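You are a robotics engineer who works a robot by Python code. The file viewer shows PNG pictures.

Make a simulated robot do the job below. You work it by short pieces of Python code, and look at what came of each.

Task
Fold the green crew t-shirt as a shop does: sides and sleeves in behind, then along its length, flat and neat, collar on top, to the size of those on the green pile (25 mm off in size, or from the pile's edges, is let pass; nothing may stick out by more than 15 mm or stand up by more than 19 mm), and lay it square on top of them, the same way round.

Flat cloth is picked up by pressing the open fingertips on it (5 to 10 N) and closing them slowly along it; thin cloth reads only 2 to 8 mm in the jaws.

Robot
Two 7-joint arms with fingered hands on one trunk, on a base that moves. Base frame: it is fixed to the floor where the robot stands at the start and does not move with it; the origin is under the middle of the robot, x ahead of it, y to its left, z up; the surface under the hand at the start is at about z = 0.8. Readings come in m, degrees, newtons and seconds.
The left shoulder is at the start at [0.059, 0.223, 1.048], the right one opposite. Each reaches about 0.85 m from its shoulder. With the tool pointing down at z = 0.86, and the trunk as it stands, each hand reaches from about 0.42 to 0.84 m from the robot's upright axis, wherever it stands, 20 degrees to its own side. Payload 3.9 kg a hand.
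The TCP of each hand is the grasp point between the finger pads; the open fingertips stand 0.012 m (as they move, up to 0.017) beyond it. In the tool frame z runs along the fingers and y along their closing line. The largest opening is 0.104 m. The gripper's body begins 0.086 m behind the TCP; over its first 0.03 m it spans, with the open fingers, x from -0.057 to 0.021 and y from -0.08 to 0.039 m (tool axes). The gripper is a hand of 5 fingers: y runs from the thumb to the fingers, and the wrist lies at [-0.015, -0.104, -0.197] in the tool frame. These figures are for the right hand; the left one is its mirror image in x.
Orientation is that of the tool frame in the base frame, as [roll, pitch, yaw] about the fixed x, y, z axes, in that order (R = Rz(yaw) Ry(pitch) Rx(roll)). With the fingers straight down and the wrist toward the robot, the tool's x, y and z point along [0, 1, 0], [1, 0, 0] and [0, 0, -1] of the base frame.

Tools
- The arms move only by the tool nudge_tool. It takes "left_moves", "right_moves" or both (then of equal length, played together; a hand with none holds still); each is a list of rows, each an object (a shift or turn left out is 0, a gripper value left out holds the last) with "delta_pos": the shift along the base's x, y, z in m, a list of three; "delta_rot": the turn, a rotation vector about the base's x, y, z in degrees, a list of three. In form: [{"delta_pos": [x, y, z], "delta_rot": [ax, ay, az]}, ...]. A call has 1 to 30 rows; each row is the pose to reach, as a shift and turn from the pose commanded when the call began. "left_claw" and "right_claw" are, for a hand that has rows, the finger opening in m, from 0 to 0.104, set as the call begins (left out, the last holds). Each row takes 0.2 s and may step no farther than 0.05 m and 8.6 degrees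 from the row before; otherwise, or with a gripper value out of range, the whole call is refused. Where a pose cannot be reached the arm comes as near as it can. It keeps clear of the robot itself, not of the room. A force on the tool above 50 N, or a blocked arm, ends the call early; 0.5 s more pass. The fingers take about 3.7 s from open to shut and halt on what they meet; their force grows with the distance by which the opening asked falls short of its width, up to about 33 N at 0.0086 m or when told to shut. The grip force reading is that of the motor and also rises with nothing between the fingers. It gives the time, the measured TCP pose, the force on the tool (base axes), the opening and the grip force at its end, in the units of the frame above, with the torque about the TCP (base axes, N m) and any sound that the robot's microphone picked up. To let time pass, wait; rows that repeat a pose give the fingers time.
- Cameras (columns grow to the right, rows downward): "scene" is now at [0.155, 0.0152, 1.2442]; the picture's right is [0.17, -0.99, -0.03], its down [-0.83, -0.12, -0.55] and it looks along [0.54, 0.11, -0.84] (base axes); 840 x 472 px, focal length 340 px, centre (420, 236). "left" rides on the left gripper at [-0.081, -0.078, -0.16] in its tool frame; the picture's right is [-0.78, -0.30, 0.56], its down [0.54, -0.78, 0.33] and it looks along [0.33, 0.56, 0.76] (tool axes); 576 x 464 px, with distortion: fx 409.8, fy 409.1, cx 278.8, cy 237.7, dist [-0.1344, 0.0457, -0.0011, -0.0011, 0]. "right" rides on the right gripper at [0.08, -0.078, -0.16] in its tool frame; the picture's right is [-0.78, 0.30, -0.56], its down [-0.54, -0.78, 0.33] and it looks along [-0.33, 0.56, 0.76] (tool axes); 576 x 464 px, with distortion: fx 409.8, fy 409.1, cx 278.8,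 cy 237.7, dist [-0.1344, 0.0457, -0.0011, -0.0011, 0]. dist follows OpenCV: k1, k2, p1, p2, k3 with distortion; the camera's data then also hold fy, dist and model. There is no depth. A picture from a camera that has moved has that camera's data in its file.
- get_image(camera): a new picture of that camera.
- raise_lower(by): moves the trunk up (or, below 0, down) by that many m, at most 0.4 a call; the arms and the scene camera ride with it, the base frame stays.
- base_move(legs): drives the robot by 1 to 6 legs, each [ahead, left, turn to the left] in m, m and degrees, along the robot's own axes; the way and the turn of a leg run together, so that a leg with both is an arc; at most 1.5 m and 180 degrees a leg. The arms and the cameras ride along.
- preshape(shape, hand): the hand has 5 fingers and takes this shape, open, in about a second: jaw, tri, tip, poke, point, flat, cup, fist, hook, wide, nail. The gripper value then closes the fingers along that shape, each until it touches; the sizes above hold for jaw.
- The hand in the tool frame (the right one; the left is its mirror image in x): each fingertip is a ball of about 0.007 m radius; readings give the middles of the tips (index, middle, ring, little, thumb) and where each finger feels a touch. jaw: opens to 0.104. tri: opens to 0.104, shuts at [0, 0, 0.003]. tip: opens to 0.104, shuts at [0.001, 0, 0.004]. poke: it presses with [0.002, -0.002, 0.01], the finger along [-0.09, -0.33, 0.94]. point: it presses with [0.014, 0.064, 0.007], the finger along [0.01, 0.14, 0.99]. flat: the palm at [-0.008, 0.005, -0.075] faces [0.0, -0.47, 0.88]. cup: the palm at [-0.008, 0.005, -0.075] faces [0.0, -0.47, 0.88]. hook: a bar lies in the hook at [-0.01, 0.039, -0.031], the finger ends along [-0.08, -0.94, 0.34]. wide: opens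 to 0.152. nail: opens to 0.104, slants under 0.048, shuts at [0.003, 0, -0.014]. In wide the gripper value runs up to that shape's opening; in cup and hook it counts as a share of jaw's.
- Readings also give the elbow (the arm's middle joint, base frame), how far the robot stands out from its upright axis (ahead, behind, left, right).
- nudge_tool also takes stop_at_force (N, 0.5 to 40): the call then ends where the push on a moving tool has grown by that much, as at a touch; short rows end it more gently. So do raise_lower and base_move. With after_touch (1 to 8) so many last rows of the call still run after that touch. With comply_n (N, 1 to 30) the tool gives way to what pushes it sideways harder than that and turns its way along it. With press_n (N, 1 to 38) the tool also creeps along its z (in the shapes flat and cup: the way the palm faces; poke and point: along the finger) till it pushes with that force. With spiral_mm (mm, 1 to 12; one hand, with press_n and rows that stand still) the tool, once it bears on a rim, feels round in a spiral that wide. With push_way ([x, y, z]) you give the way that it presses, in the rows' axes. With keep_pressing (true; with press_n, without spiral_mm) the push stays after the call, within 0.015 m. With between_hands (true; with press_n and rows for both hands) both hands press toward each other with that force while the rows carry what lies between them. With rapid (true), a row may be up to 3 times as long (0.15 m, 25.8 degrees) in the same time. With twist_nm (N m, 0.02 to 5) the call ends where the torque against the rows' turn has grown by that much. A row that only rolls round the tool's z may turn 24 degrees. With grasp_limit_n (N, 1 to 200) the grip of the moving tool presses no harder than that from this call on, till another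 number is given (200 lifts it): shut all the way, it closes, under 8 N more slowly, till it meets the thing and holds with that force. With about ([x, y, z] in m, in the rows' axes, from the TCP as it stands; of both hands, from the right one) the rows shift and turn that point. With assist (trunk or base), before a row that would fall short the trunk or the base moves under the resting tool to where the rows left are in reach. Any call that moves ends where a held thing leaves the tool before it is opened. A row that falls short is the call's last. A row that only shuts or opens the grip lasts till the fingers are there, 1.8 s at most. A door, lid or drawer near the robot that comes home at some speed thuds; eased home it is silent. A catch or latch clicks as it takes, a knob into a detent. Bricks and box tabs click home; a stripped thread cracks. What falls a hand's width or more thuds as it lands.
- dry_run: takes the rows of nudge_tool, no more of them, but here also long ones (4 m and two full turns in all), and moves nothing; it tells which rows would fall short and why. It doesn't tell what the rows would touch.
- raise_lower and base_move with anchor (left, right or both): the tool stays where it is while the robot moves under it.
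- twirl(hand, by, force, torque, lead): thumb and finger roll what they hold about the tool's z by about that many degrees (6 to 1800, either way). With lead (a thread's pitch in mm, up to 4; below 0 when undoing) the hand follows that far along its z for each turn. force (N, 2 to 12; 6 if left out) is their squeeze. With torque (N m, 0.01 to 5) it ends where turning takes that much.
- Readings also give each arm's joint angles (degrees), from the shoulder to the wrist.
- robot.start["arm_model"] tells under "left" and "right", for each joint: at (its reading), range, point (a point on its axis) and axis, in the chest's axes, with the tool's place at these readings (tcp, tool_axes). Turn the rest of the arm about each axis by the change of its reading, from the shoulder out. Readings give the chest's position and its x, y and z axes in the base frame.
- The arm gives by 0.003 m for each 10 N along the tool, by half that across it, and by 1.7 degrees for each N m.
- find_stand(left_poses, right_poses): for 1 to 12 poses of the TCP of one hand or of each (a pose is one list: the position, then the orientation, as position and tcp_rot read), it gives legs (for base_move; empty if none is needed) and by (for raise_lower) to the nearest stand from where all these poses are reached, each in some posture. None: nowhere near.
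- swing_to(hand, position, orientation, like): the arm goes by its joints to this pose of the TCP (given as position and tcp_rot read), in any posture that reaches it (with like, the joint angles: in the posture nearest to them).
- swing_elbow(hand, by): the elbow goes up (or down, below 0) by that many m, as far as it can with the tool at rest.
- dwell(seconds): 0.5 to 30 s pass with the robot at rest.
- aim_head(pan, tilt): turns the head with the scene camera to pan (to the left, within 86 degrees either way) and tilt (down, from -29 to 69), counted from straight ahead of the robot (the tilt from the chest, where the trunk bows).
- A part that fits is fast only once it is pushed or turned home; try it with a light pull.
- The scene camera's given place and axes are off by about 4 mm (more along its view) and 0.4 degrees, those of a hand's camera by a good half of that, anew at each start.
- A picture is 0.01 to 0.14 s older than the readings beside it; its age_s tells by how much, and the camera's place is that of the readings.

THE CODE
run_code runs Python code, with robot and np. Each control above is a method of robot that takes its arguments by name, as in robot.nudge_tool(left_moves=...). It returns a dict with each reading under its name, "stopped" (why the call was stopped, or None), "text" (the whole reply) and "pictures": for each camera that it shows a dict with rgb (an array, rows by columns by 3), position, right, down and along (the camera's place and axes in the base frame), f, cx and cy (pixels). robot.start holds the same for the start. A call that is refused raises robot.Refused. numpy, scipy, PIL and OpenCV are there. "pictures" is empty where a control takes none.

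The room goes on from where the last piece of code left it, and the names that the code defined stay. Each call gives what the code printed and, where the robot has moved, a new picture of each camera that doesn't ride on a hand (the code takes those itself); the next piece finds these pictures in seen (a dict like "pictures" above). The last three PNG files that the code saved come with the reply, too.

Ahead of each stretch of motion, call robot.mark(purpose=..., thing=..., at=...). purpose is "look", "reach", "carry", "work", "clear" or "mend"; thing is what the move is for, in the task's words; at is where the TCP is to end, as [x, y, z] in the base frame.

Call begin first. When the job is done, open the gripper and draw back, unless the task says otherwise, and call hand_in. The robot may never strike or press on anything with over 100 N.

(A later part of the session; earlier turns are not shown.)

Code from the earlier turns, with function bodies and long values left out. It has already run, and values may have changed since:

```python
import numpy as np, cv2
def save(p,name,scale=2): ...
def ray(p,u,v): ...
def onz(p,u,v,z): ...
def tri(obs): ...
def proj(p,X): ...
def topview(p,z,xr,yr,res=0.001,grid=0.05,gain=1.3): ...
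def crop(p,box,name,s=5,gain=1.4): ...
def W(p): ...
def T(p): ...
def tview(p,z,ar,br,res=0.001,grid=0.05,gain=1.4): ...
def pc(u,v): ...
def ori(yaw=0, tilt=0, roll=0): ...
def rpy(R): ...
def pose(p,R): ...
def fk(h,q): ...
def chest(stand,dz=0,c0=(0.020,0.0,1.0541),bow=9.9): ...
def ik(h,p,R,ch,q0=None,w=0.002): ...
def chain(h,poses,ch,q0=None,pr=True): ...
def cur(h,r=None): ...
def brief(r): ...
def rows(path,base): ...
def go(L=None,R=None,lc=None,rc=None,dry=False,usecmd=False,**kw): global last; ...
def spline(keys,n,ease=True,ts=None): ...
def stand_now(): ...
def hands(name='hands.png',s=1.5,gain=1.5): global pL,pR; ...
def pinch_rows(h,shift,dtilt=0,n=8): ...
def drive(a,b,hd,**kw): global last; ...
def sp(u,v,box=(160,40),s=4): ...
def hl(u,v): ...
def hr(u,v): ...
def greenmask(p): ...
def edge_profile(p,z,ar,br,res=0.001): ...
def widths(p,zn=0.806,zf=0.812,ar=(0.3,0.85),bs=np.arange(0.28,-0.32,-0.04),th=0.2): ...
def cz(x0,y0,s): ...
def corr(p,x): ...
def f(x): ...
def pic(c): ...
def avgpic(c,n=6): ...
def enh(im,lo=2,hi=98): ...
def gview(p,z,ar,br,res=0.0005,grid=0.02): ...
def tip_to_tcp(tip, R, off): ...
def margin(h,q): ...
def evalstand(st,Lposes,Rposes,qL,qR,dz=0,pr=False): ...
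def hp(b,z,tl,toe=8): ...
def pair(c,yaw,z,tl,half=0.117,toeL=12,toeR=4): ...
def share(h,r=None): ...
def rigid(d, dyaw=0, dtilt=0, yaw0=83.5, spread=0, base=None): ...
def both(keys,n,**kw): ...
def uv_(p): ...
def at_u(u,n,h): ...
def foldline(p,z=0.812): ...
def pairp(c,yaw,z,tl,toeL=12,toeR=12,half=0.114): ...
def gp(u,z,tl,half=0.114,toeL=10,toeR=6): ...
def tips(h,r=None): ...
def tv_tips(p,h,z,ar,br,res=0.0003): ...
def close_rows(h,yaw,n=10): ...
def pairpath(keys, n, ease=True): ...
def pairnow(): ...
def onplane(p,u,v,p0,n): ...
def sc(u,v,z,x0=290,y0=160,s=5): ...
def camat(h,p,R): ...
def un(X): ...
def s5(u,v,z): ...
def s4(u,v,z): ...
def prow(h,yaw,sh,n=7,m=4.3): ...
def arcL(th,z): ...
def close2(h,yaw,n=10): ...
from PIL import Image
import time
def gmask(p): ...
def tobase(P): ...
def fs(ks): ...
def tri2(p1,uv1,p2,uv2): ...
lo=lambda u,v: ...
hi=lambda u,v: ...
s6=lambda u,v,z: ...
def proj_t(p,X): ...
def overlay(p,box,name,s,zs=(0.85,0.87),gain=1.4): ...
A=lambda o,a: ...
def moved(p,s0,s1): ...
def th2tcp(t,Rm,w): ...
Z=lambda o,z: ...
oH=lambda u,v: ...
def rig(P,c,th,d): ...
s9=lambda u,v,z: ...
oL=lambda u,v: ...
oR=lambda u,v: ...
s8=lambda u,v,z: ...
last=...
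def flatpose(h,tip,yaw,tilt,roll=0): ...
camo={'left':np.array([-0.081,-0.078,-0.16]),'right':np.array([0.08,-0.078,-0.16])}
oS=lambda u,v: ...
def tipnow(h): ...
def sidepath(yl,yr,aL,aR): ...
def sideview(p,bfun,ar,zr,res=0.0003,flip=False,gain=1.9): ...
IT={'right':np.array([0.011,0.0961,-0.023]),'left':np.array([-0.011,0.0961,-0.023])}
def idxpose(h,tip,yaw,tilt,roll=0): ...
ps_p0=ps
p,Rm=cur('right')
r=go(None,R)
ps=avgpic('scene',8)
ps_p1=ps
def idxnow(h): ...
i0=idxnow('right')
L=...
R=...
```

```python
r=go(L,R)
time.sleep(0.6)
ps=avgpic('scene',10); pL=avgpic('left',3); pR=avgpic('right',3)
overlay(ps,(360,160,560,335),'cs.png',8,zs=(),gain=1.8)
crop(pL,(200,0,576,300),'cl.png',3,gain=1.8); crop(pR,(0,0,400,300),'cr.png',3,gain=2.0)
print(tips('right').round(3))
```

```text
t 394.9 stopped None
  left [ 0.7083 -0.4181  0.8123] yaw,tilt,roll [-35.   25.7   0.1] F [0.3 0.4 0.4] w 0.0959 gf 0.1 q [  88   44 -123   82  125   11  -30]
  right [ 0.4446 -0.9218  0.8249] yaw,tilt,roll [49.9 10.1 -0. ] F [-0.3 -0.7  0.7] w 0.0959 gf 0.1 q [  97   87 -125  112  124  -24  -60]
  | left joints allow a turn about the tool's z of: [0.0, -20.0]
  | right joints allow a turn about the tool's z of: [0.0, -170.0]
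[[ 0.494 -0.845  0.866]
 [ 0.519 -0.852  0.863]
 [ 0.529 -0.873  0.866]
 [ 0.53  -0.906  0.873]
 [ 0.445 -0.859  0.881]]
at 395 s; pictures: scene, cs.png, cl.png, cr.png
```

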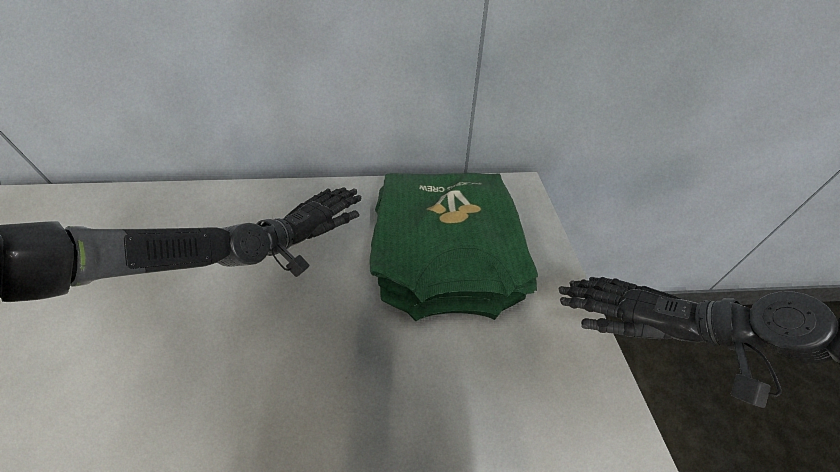

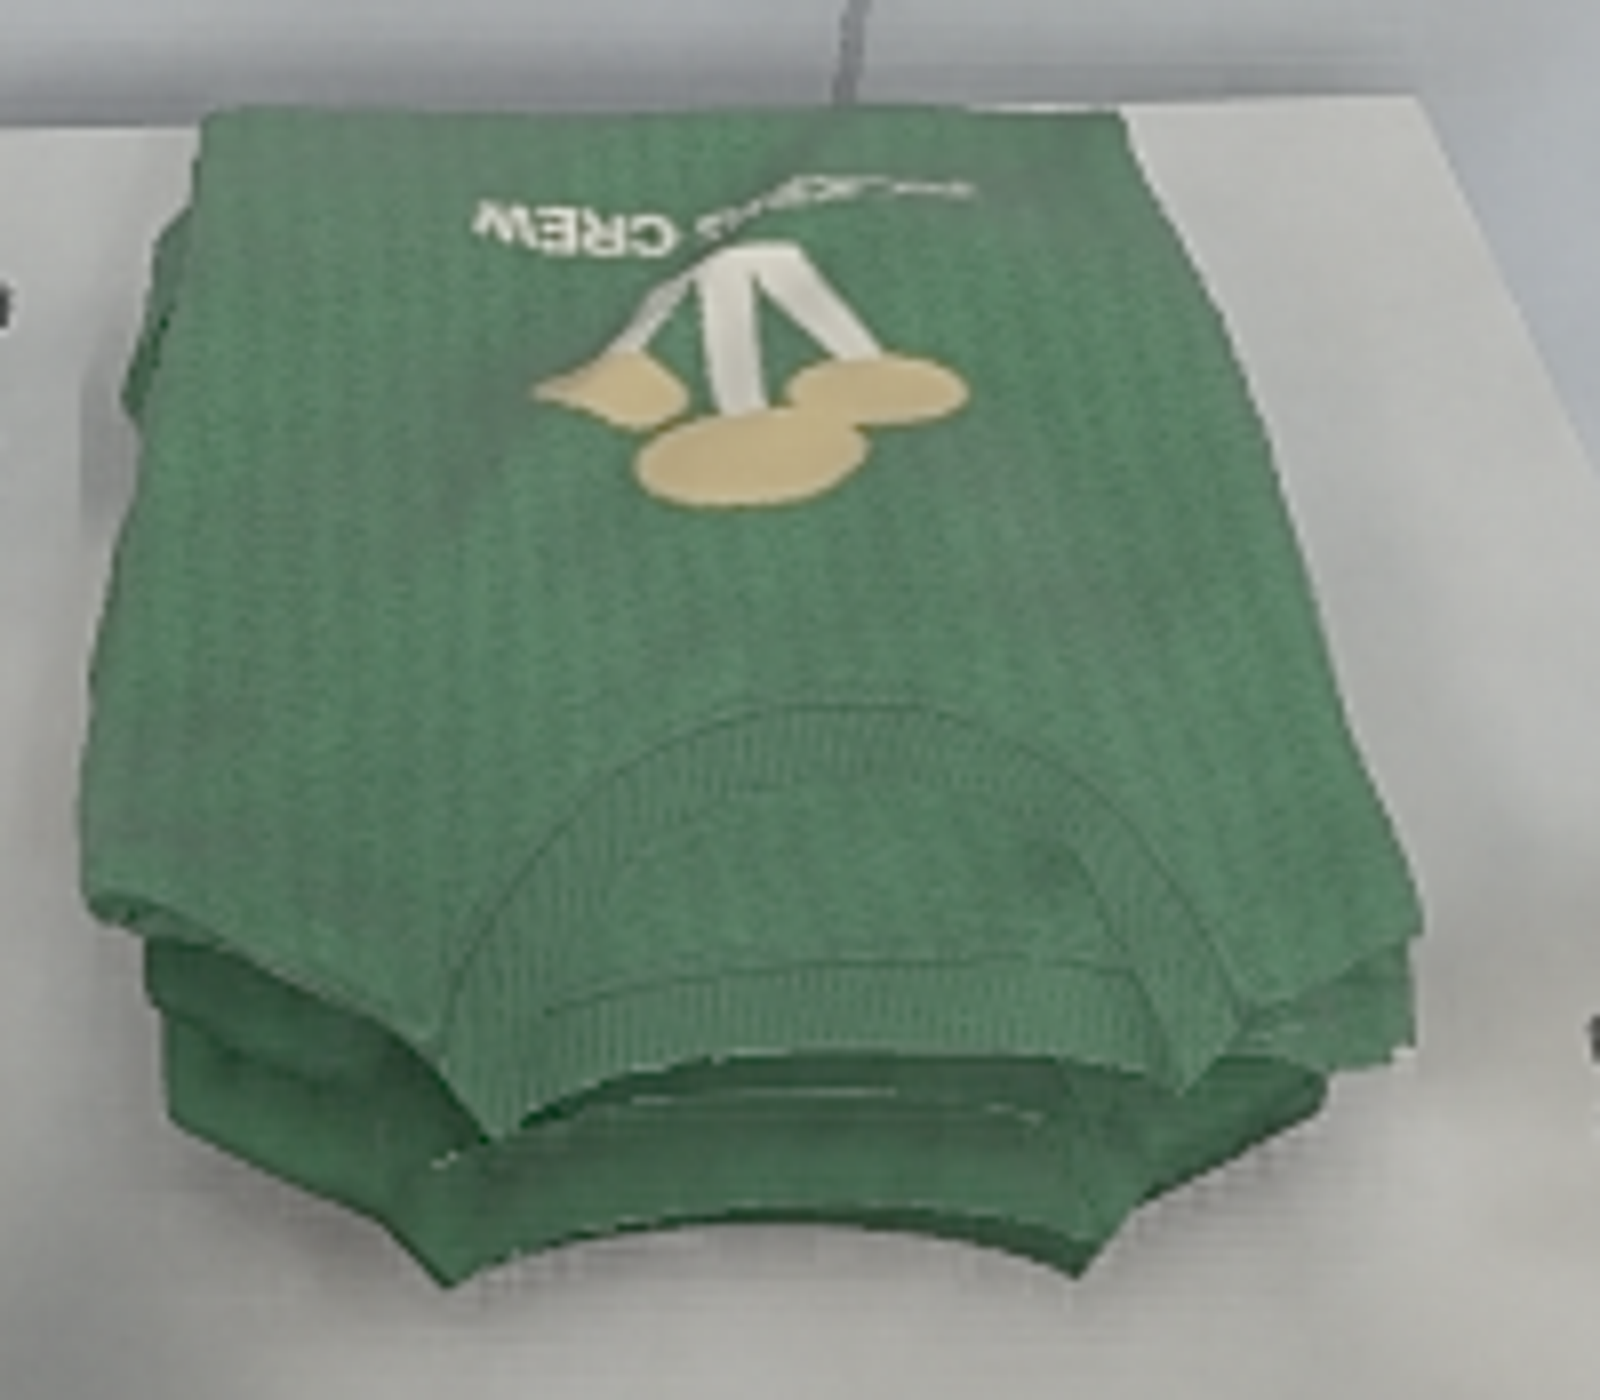

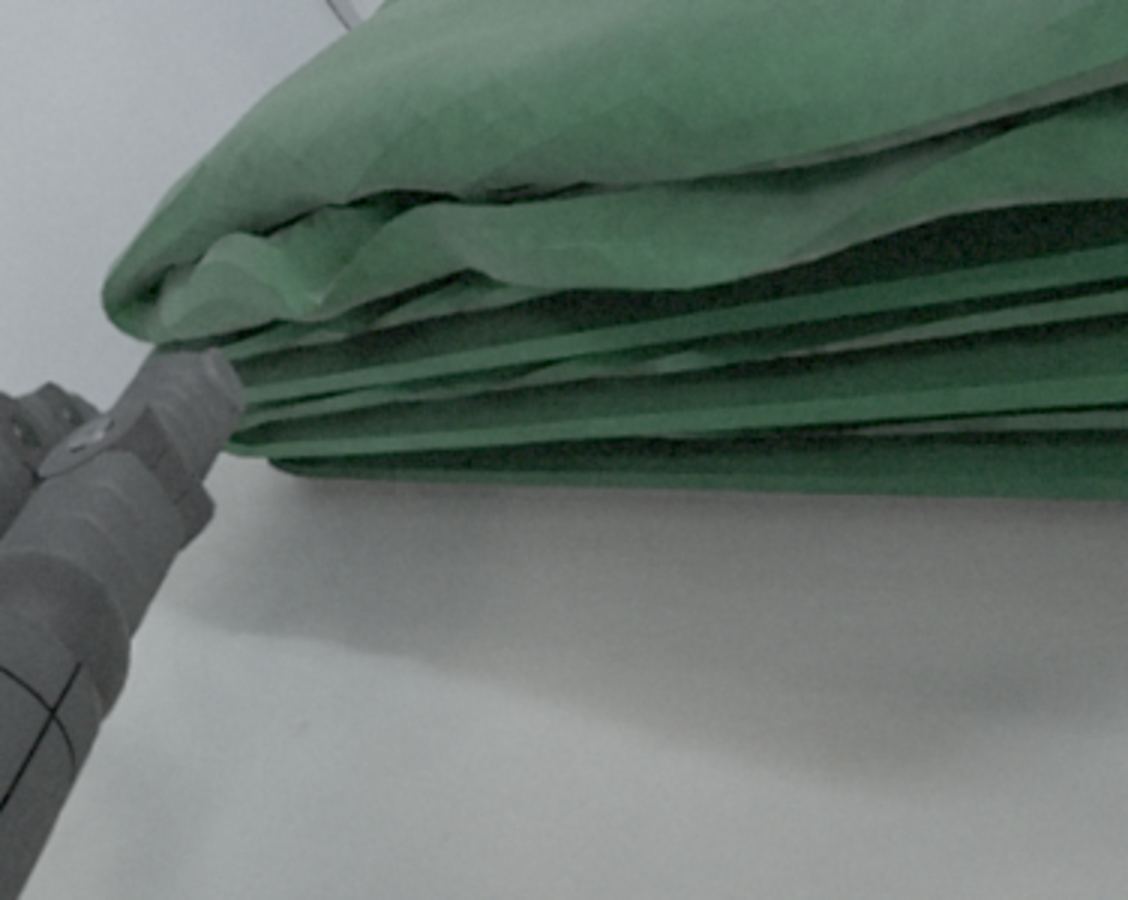

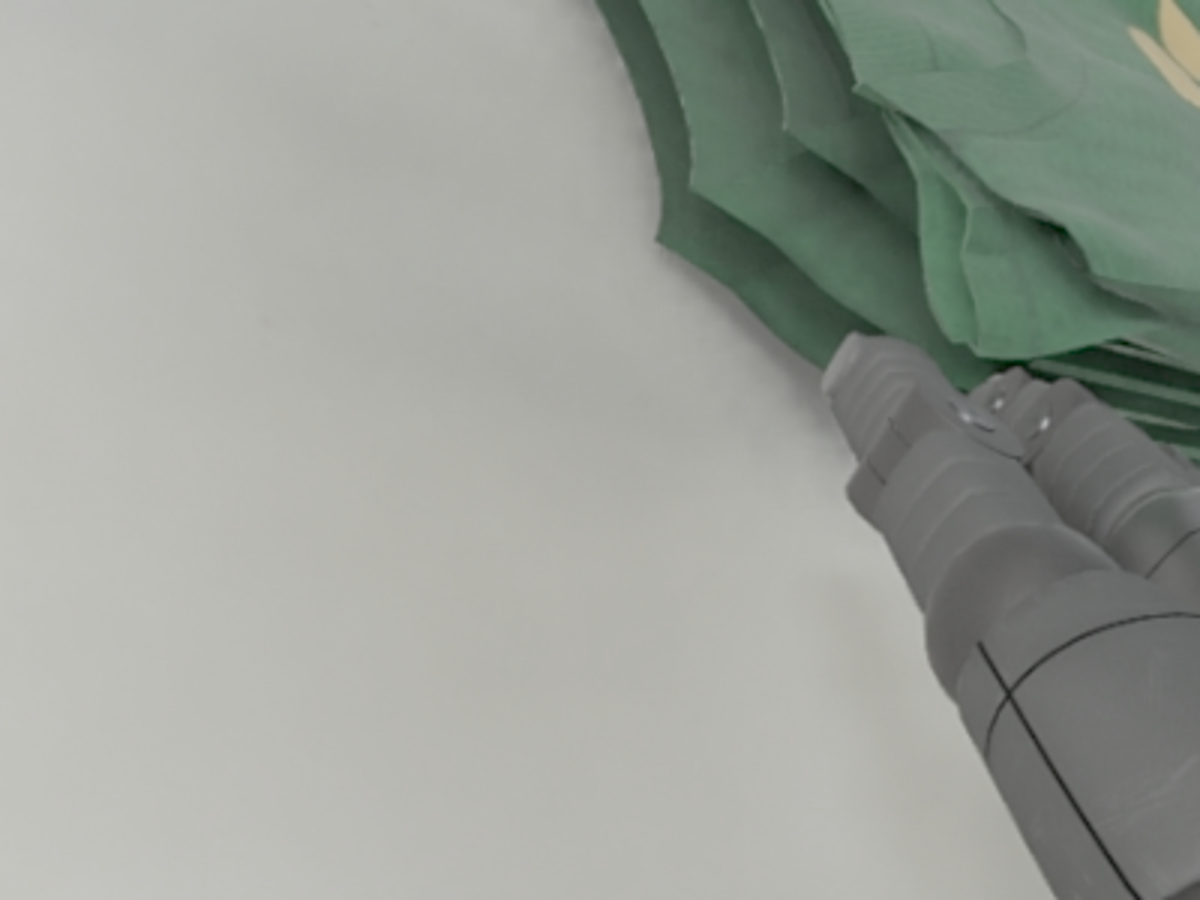

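```python
oL=lambda u,v:(pL,200+u/3-0.33,v/3-0.33); oR=lambda u,v:(pR,u/3-0.33,v/3-0.33); oS=lambda u,v:(ps,360+u/8-0.44,160+v/8-0.44)
for k,o in dict(hem1=[oS(1414,1045),oR(980,355)],hem2=[oS(1392,1070),oR(950,338)],sh=[oS(1423,932),oR(1092,272)],CR=[oS(1183,1098),oR(855,90)],neck=[oS(1243,1020),oR(935,130)],pCR=[oS(1085,1135),oR(785,128)]).items():
    X,res=tri(o); print(k,T(X).round(4),np.round(res,4))
print('pile CR top/mid/low',Z(oR(785,128),0.8376),Z(oR(692,188),0.8176),Z(oR(656,240),0.80))
s8=lambda u,v,z: T(onz(*oS(u,v),z)).round(3)
print('left low',[s8(u,v,0.866)[:2].tolist() for u,v in ((190,210),(153,255),(122,400))])
print('left top',[s8(u,v,0.882)[:2].tolist() for u,v in ((203,118),(175,280),(140,450),(115,570),(90,690),(80,800),(85,900))])
print('right top',[s8(u,v,0.88)[:2].tolist() for u,v in ((1125,115),(1200,280),(1270,440),(1325,650),(1375,800),(1422,920))])
print('pile SL',s8(147,990,0.852),s8(170,1110,0.832))
a=sideview(pL,lambda a:-0.517-(a-0.72)*0.06,(0.62,0.90),(0.785,0.925),res=0.0002,flip=True); Image.fromarray(a).save('side.png')
```

```text
hem1 [ 0.5279 -0.8089  0.8489] [0.0002 0.0002]
hem2 [ 0.523  -0.8032  0.8466] [0.0001 0.0001]
sh [ 0.5385 -0.8065  0.8768] [0.0005 0.0005]
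CR [ 0.5065 -0.7493  0.8632] [0. 0.]
neck [ 0.5203 -0.7635  0.8699] [0.0013 0.0013]
pCR [ 0.5125 -0.7329  0.8389] [0.0005 0.0005]
pile CR top/mid/low [ 0.5137 -0.7311  0.8376] [ 0.4963 -0.7372  0.8176] [ 0.4965 -0.7374  0.8   ]
left low [[0.815, -0.523], [0.795, -0.513], [0.734, -0.508]]
left top [[0.838, -0.527], [0.765, -0.522], [0.697, -0.516], [0.654, -0.512], [0.615, -0.509], [0.581, -0.509], [0.553, -0.512]]
right top [[0.835, -0.798], [0.759, -0.804], [0.695, -0.808], [0.621, -0.804], [0.574, -0.805], [0.54, -0.806]]
pile SL [ 0.55  -0.523  0.852] [ 0.53  -0.527  0.832]
at 395 s; pictures: side.png
```

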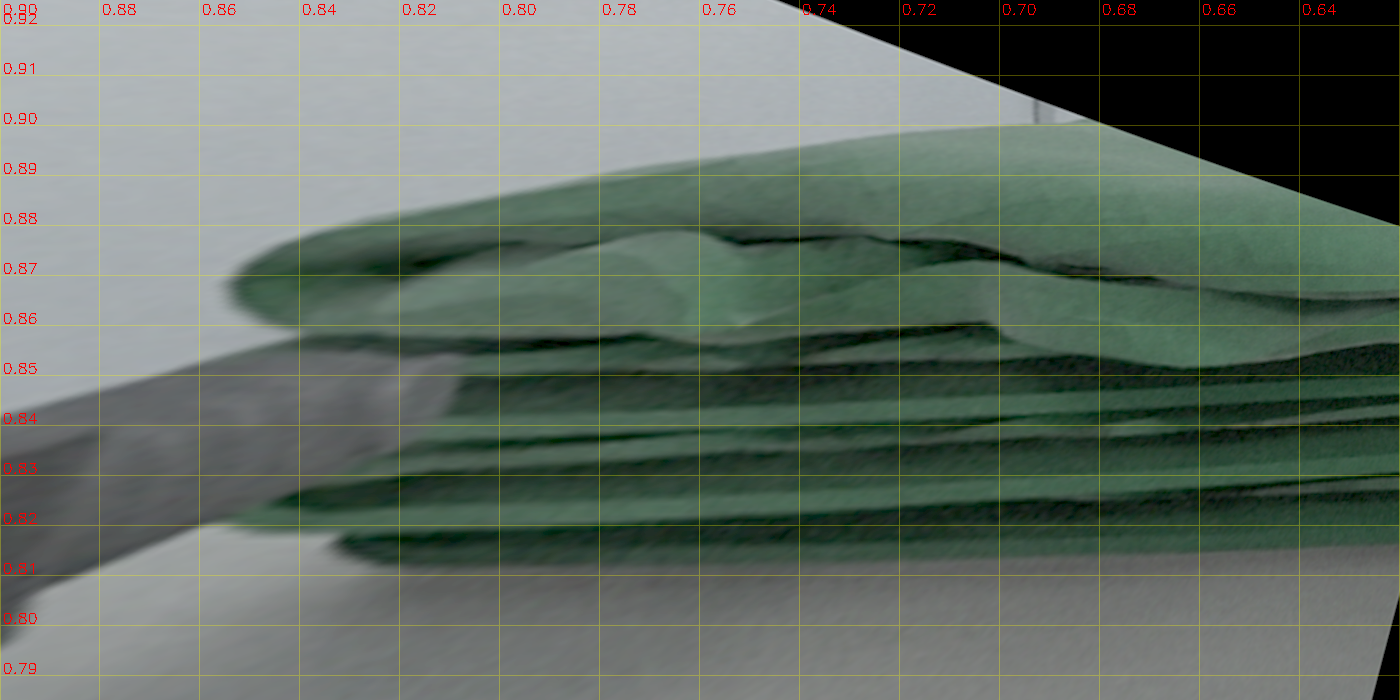

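```python
Lk=[(0.755,-0.474,0.868),(0.742,-0.481,0.860),(0.737,-0.490,0.857),(0.736,-0.499,0.859),(0.736,-0.507,0.863),(0.736,-0.514,0.867),(0.736,-0.520,0.868),(0.736,-0.523,0.868),(0.736,-0.523,0.868),(0.736,-0.517,0.868),(0.736,-0.504,0.868),(0.734,-0.487,0.871),(0.728,-0.472,0.882)]
L=[idxpose('left',t,-35,26) for t in Lk]
Rk=[(0.497,-0.832,0.857),(0.502,-0.816,0.849),(0.510,-0.806,0.846),(0.516,-0.804,0.848),(0.520,-0.803,0.857),(0.525,-0.802,0.866),(0.533,-0.801,0.869),(0.541,-0.799,0.869),(0.542,-0.799,0.869),(0.535,-0.802,0.869),(0.522,-0.810,0.869),(0.505,-0.822,0.872),(0.49,-0.835,0.882)]
R=[idxpose('right',t,50,10) for t in Rk]
robot.mark(purpose='work',thing='green crew t-shirt',at=list(W(R[8][0])))
d=go(L,R,dry=True)
if 'short' not in d['text']:
    r=go(L,R)
    time.sleep(0.6)
    ps=avgpic('scene',10); pL=avgpic('left',3); pR=avgpic('right',3)
    overlay(ps,(360,160,560,335),'cs.png',8,zs=(),gain=1.8)
    crop(pL,(200,0,576,300),'cl.png',3,gain=1.8); crop(pR,(0,0,400,300),'cr.png',3,gain=2.0)
```

```text
every row is in reach
left fingertips at the last pose, as now bent (base frame): [[0.802, -0.327, 0.884], [0.822, -0.311, 0.883], [0.823, -0.287, 0.884], [0.809, -0.257, 0.888], [0.75, -0.335, 0.887]]
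right fingertips at the last pose, as now bent (base frame): [[0.637, -0.728, 0.884], [0.662, -0.729, 0.88], [0.677, -0.749, 0.883], [0.685, -0.78, 0.891], [0.592, -0.751, 0.899]]
t 398.2 stopped None
  left [ 0.672  -0.4189  0.8191] yaw,tilt,roll [-35.   25.8   0.1] F [0.5 0.4 0.3] w 0.0959 gf 0.0 q [  94   46 -132   93  134   18  -37]
  right [ 0.4403 -0.9116  0.8426] yaw,tilt,roll [49.9  9.7 -0.1] F [-0.3 -0.5  0.3] w 0.0959 gf 0.0 q [  93   89 -117  116  115  -26  -51]
  | left joints allow a turn about the tool's z of: [0.0, -20.0]
  | right joints allow a turn about the tool's z of: [0.0, -170.0]
at 398 s; pictures: scene, cs.png, cl.png, cr.png
```

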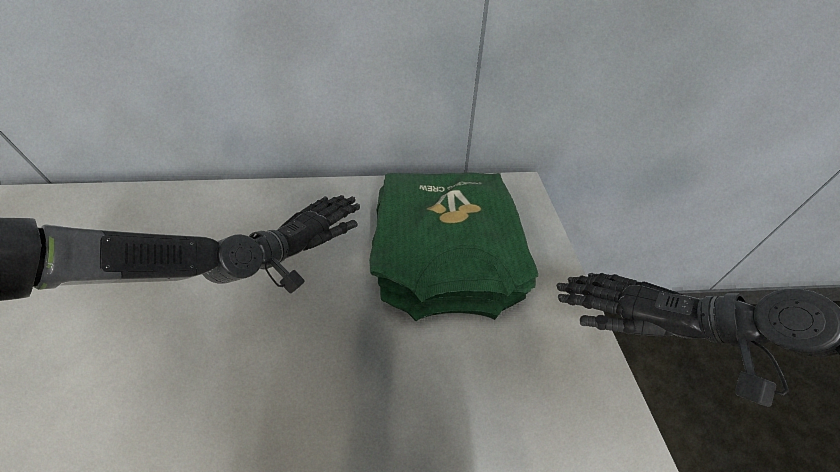

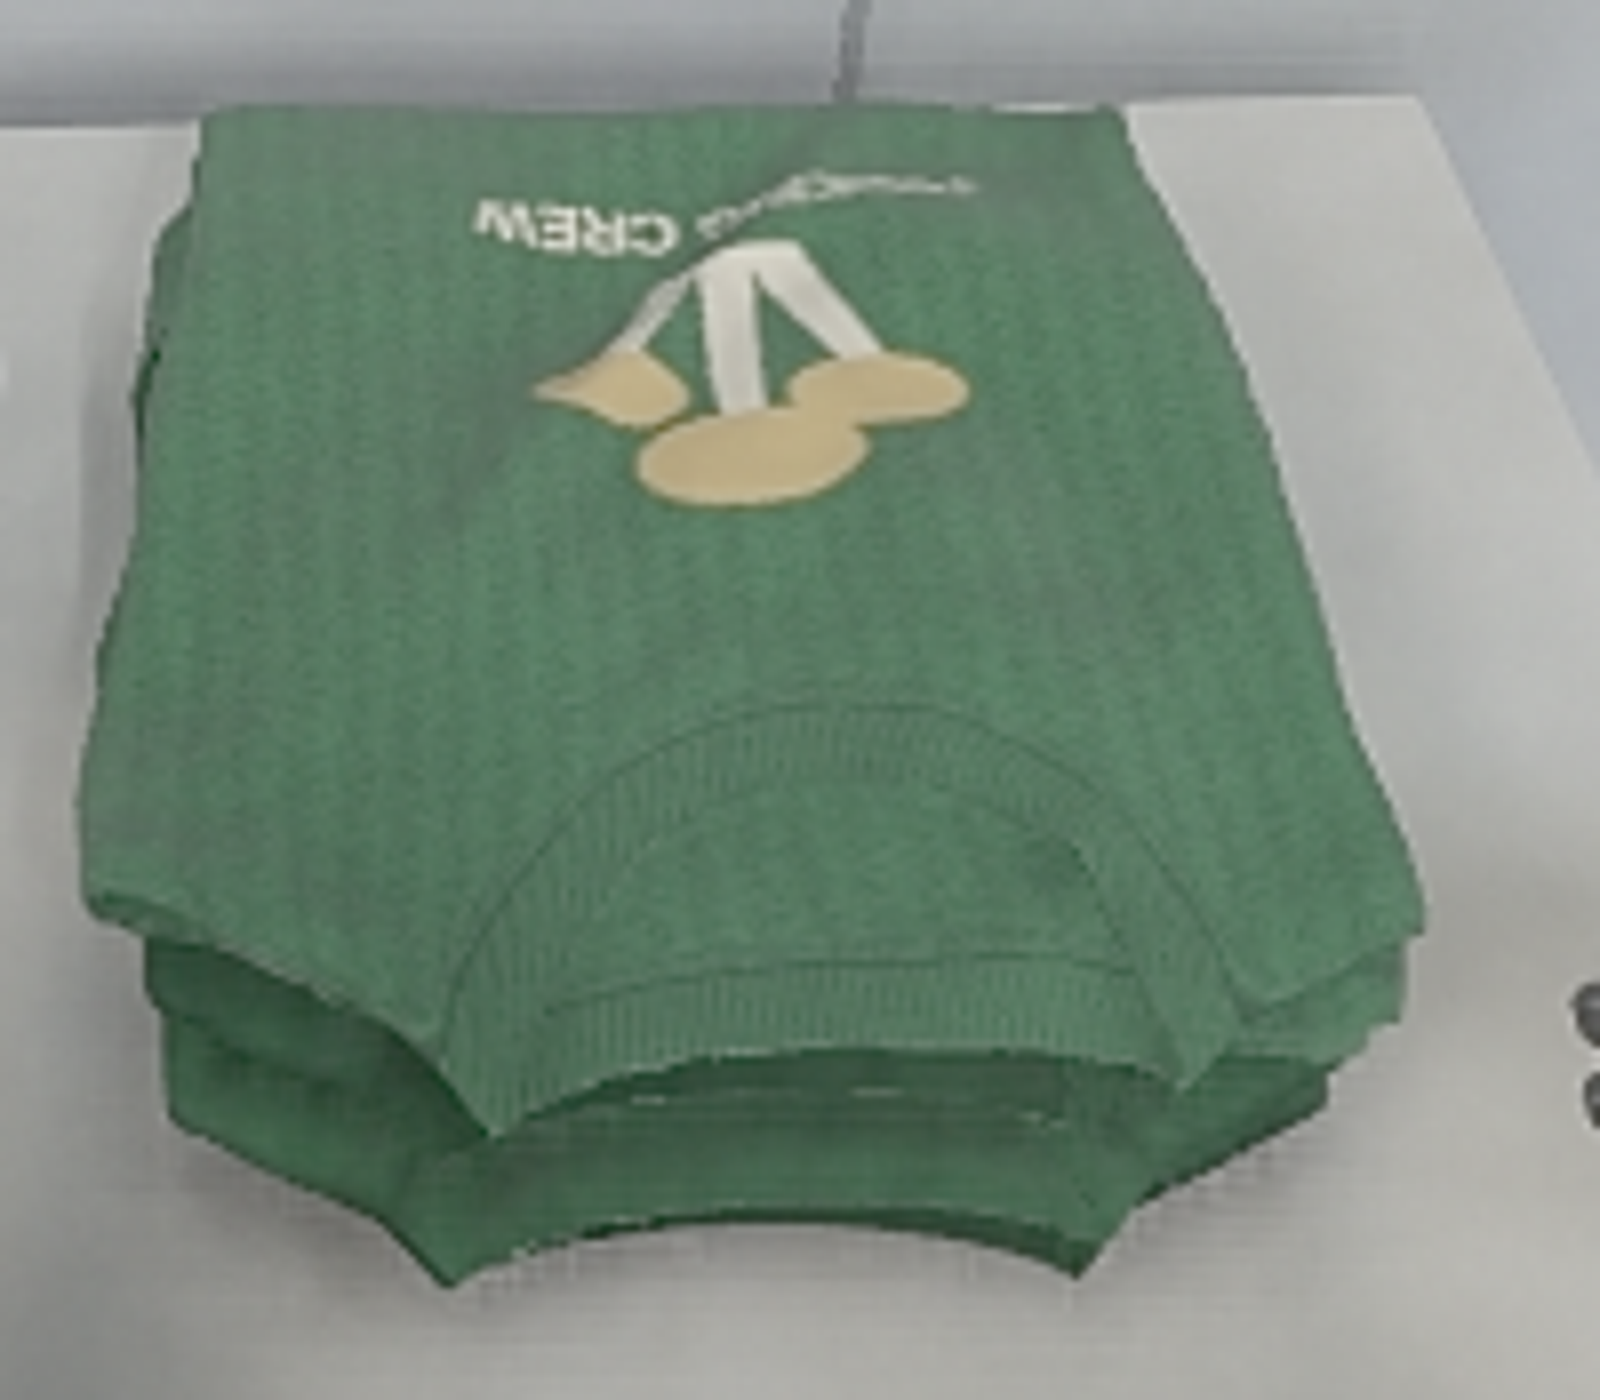

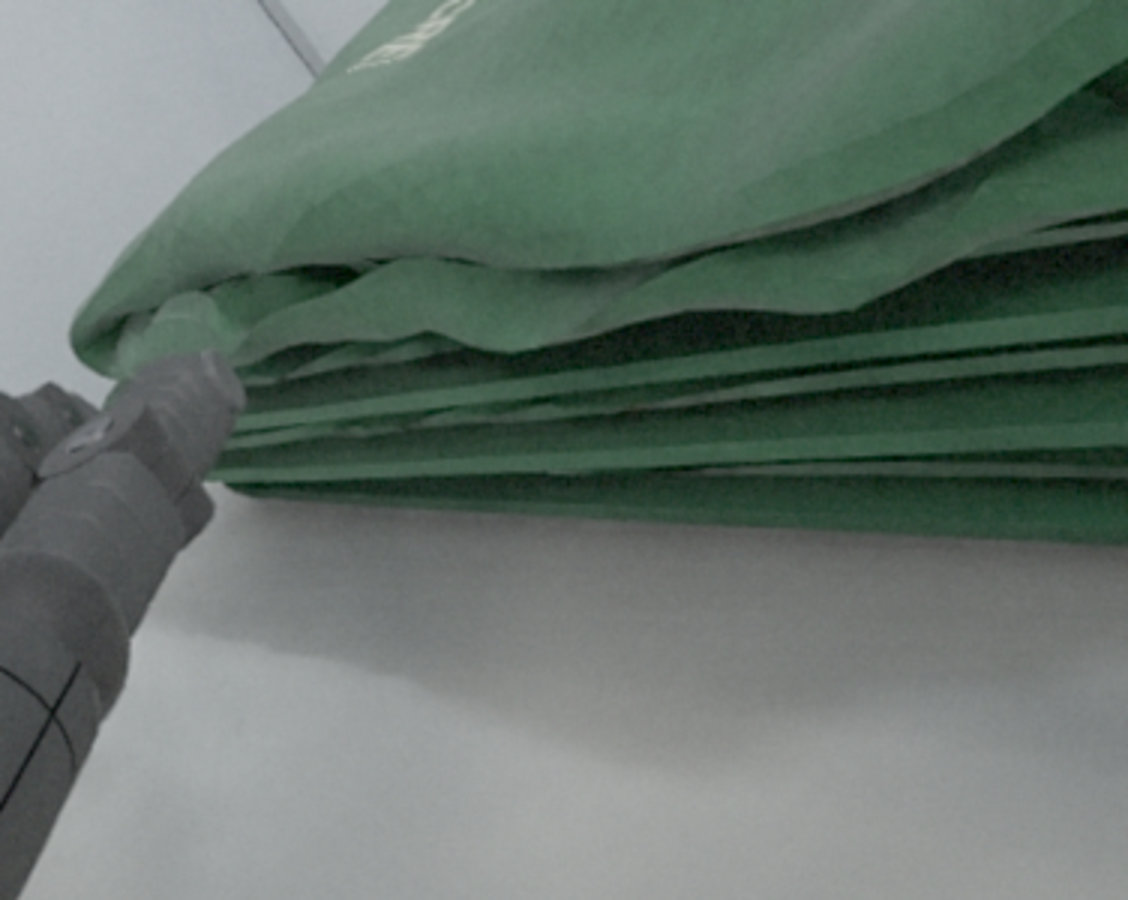

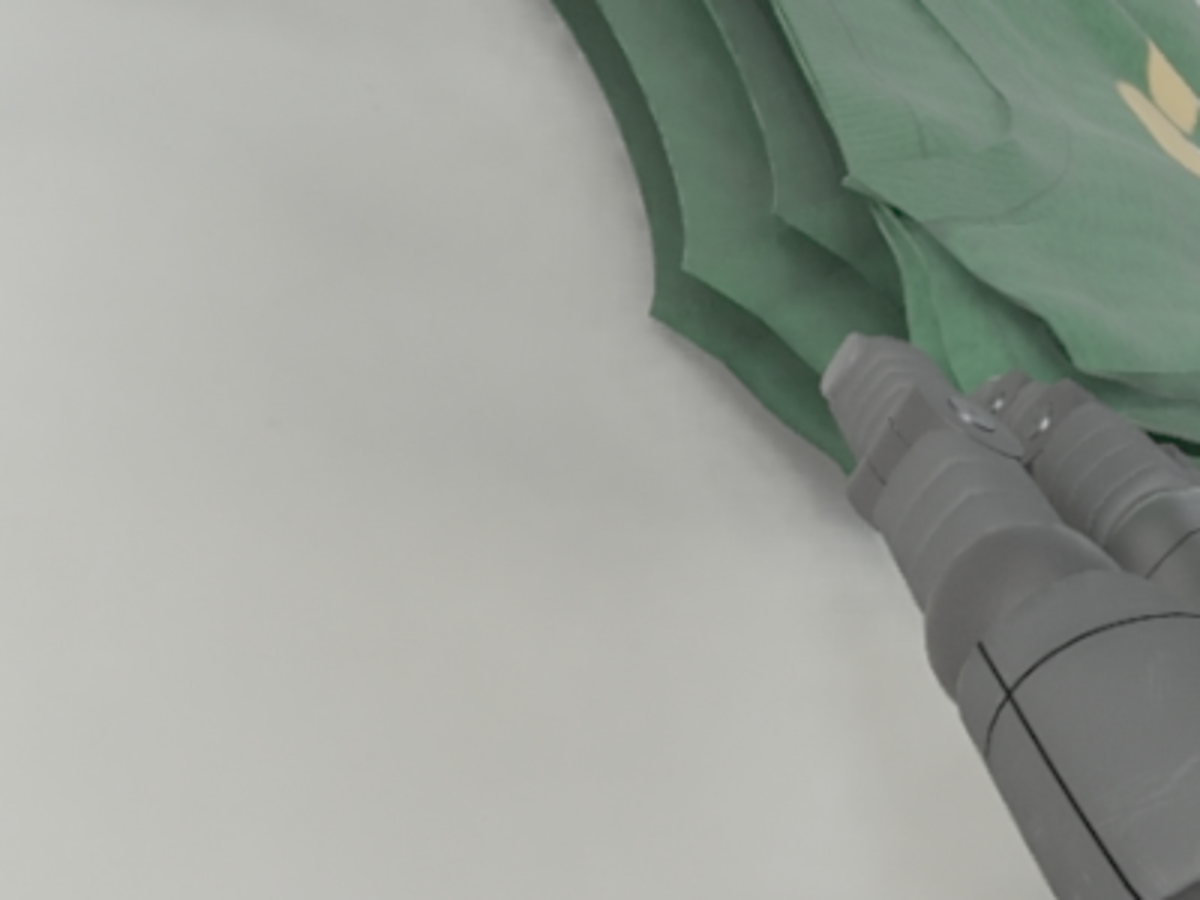

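```python
i0=tipnow('left'); print(i0)
yw=-14
L=spline([cur('left'),flatpose('left',(0.725,-0.478,0.912),-28,26),flatpose('left',(0.69,-0.515,0.925),-18,25),flatpose('left',(0.672,-0.542,0.915),yw,25),flatpose('left',(0.67,-0.548,0.897),yw,25)],8)
L+=[flatpose('left',t,yw,25) for t in ((0.67,-0.551,0.888),(0.67,-0.555,0.881),(0.6705,-0.559,0.877),(0.671,-0.563,0.876),(0.6715,-0.567,0.876),(0.672,-0.569,0.876),(0.672,-0.569,0.876))]
R=spline([cur('right'),(np.array([0.455,-0.86,0.895]),ori(33,32,-4)),(np.array([0.474,-0.80,0.932]),ori(15,54,-8))],15)
print([(p+T(Rm@np.array([-0.0418,0.0562,-0.0465]))).round(3).tolist() for p,Rm in L])
print('cam gap',[round(float(np.linalg.norm(l[0]+T(l[1]@camo['left'])-r_[0]-T(r_[1]@camo['right']))),3) for l,r_ in zip(L,R)])
print('left cam',[(l[0]+T(l[1]@camo['left'])).round(3).tolist() for l in L])
d=go(L,R,dry=True)
```

```text
[ 0.7497 -0.4594  0.8821]
[[0.666, -0.478, 0.895], [0.658, -0.489, 0.907], [0.647, -0.503, 0.918], [0.637, -0.519, 0.924], [0.625, -0.538, 0.927], [0.613, -0.561, 0.931], [0.605, -0.578, 0.922], [0.602, -0.586, 0.901], [0.602, -0.589, 0.892], [0.602, -0.593, 0.885], [0.603, -0.597, 0.881], [0.603, -0.601, 0.88], [0.604, -0.605, 0.88], [0.604, -0.607, 0.88], [0.604, -0.607, 0.88]]
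cam gap [0.554, 0.526, 0.494, 0.456, 0.414, 0.369, 0.332, 0.311, 0.294, 0.275, 0.257, 0.24, 0.223, 0.211, 0.202]
left cam [[0.502, -0.418, 0.938], [0.491, -0.437, 0.95], [0.478, -0.46, 0.961], [0.465, -0.487, 0.968], [0.452, -0.518, 0.973], [0.439, -0.55, 0.977], [0.431, -0.574, 0.969], [0.428, -0.583, 0.947], [0.428, -0.586, 0.938], [0.428, -0.59, 0.931], [0.429, -0.594, 0.927], [0.429, -0.598, 0.926], [0.43, -0.602, 0.926], [0.43, -0.604, 0.926], [0.43, -0.604, 0.926]]
left hand would fall short: row 5, 6, 7, 8, 9, 10, 11, 12, 13, 14, 15 (row 5: joint 3, 5 at its end (1 is at the shoulder); short by 0.027 m and 4.0 degrees; another posture of the arm reaches the last pose; with assist the robot looks for a place from which the rows are in reach)
left fingertips at the last pose, as now bent (base frame): [[0.754, -0.455, 0.878], [0.767, -0.433, 0.877], [0.759, -0.411, 0.878], [0.735, -0.387, 0.882], [0.708, -0.482, 0.882]]
right fingertips at the last pose, as now bent (base frame): [[0.643, -0.666, 1.023], [0.66, -0.684, 1.03], [0.659, -0.708, 1.027], [0.645, -0.737, 1.018], [0.596, -0.655, 1.002]]
at 398 s; pictures: scene
```

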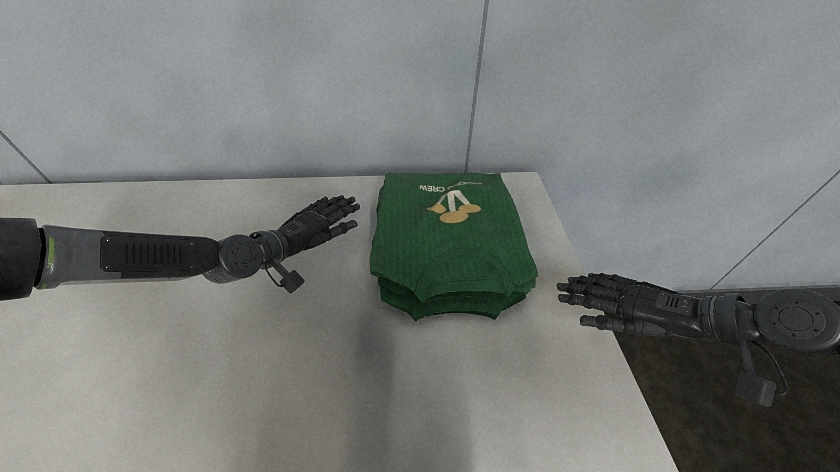

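```python
def lstroke(yw):
    L=spline([cur('left'),flatpose('left',(0.715,-0.465,0.905),-35+0.3*(yw+35),26),flatpose('left',(0.655,-0.50,0.922),-35+0.75*(yw+35),25),flatpose('left',(0.622,-0.538,0.915),yw,25),flatpose('left',(0.62,-0.546,0.897),yw,25)],8)
    L+=[flatpose('left',t,yw,25) for t in ((0.62,-0.549,0.888),(0.62,-0.553,0.881),(0.6205,-0.557,0.877),(0.621,-0.561,0.876),(0.6215,-0.565,0.876),(0.622,-0.567,0.876),(0.622,-0.567,0.876))]
    return L
for yw in (-50,-62):
    L=lstroke(yw); r=robot.dry_run(left_moves=rows(L,cur('left')),right_moves=rows(R,cur('right'))); print(yw,[l for l in r['text'].split('\n') if 'fingertips' not in l])
    p,Rm=L[-1]; print([ (p+T(Rm@np.array(t))).round(3).tolist() for t in last['left_fingertips']])
```

```text
-50 ['every row is in reach']
[[0.596, -0.573, 0.877], [0.623, -0.568, 0.876], [0.632, -0.546, 0.877], [0.633, -0.514, 0.881], [0.546, -0.558, 0.881]]
-62 ['every row is in reach']
[[0.596, -0.568, 0.877], [0.622, -0.568, 0.876], [0.637, -0.549, 0.877], [0.644, -0.517, 0.881], [0.549, -0.542, 0.881]]
at 398 s; pictures: scene
```

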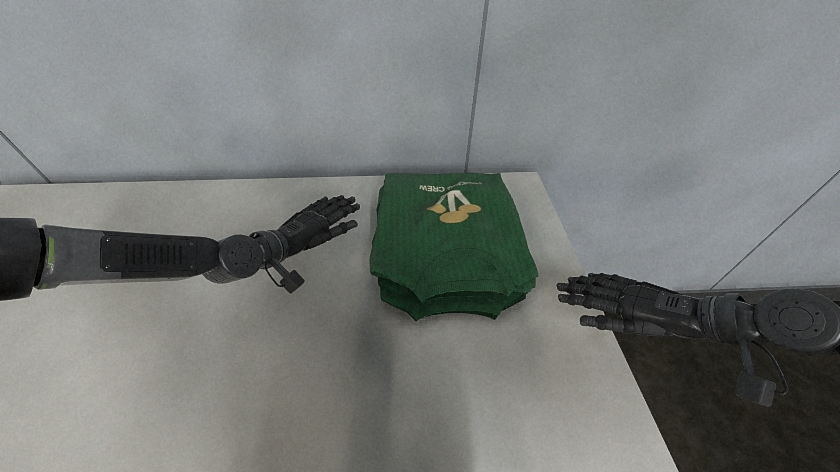

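```python
L=lstroke(-62)
robot.mark(purpose='work',thing='green crew t-shirt',at=list(W(L[-1][0])))
r=go(L,R)
if not r['stopped']:
    t0=tipnow('left')
    L2=spline([cur('left'),flatpose('left',t0+[0,0,0.018],-62,25),flatpose('left',t0+[-0.005,0.012,0.045],-60,27),flatpose('left',(0.59,-0.50,0.965),-50,38),flatpose('left',(0.56,-0.47,0.99),-40,48)],9)
    robot.mark(purpose='clear',thing='green crew t-shirt',at=list(W(L2[-1][0])))
    d=go(L2,None,dry=True)
    if 'short' not in d['text']: go(L2,None)
    else: go(L2[:4],None)
time.sleep(0.6)
ps=avgpic('scene',10); pL=avgpic('left',3); pR=avgpic('right',3)
overlay(ps,(360,160,560,335),'cs.png',8,zs=(),gain=1.8)
crop(pL,(200,0,576,464),'cl.png',3,gain=1.8); crop(pR,(0,90,270,464),'cr.png',4,gain=1.8)
```

```text
t 402.4 stopped None
  left [ 0.5702 -0.4946  0.8149] yaw,tilt,roll [-62.   25.2   0. ] F [0.2 1.  0.6] w 0.0 gf 0.0 q [ 64  54 -91 100 113 -12 -48]
  right [ 0.4741 -0.7995  0.9328] yaw,tilt,roll [15.2 54.1 -7.9] F [ 0.7 -0.4  0.9] w 0.0959 gf 0.1 q [  78   68 -129  140  -56  -77  112]
  | left joints allow a turn about the tool's z of: [170.0, 0.0]
  | right joints allow a turn about the tool's z of: [130.0, -70.0]
every row is in reach
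left fingertips at the last pose, as now bent (base frame): [[0.618, -0.372, 0.988], [0.638, -0.357, 0.991], [0.641, -0.333, 0.988], [0.631, -0.302, 0.981], [0.566, -0.376, 0.973]]
t 405.9 stopped None
  left [ 0.5097 -0.4426  0.8987] yaw,tilt,roll [-39.5  47.8  -0.3] F [0.3 0.5 0.2] w 0.0959 gf 0.0 q [  66   73 -106  127  109   33  -46]
  right [ 0.4736 -0.7994  0.933 ] yaw,tilt,roll [15.2 54.1 -7.9] F [ 0.6 -0.   1. ] w 0.0959 gf 0.0 q [  78   68 -129  140  -56  -77  112]
  | left joints allow a turn about the tool's z of: [260.0, -70.0]
at 406 s; pictures: scene, cs.png, cl.png, cr.png
```

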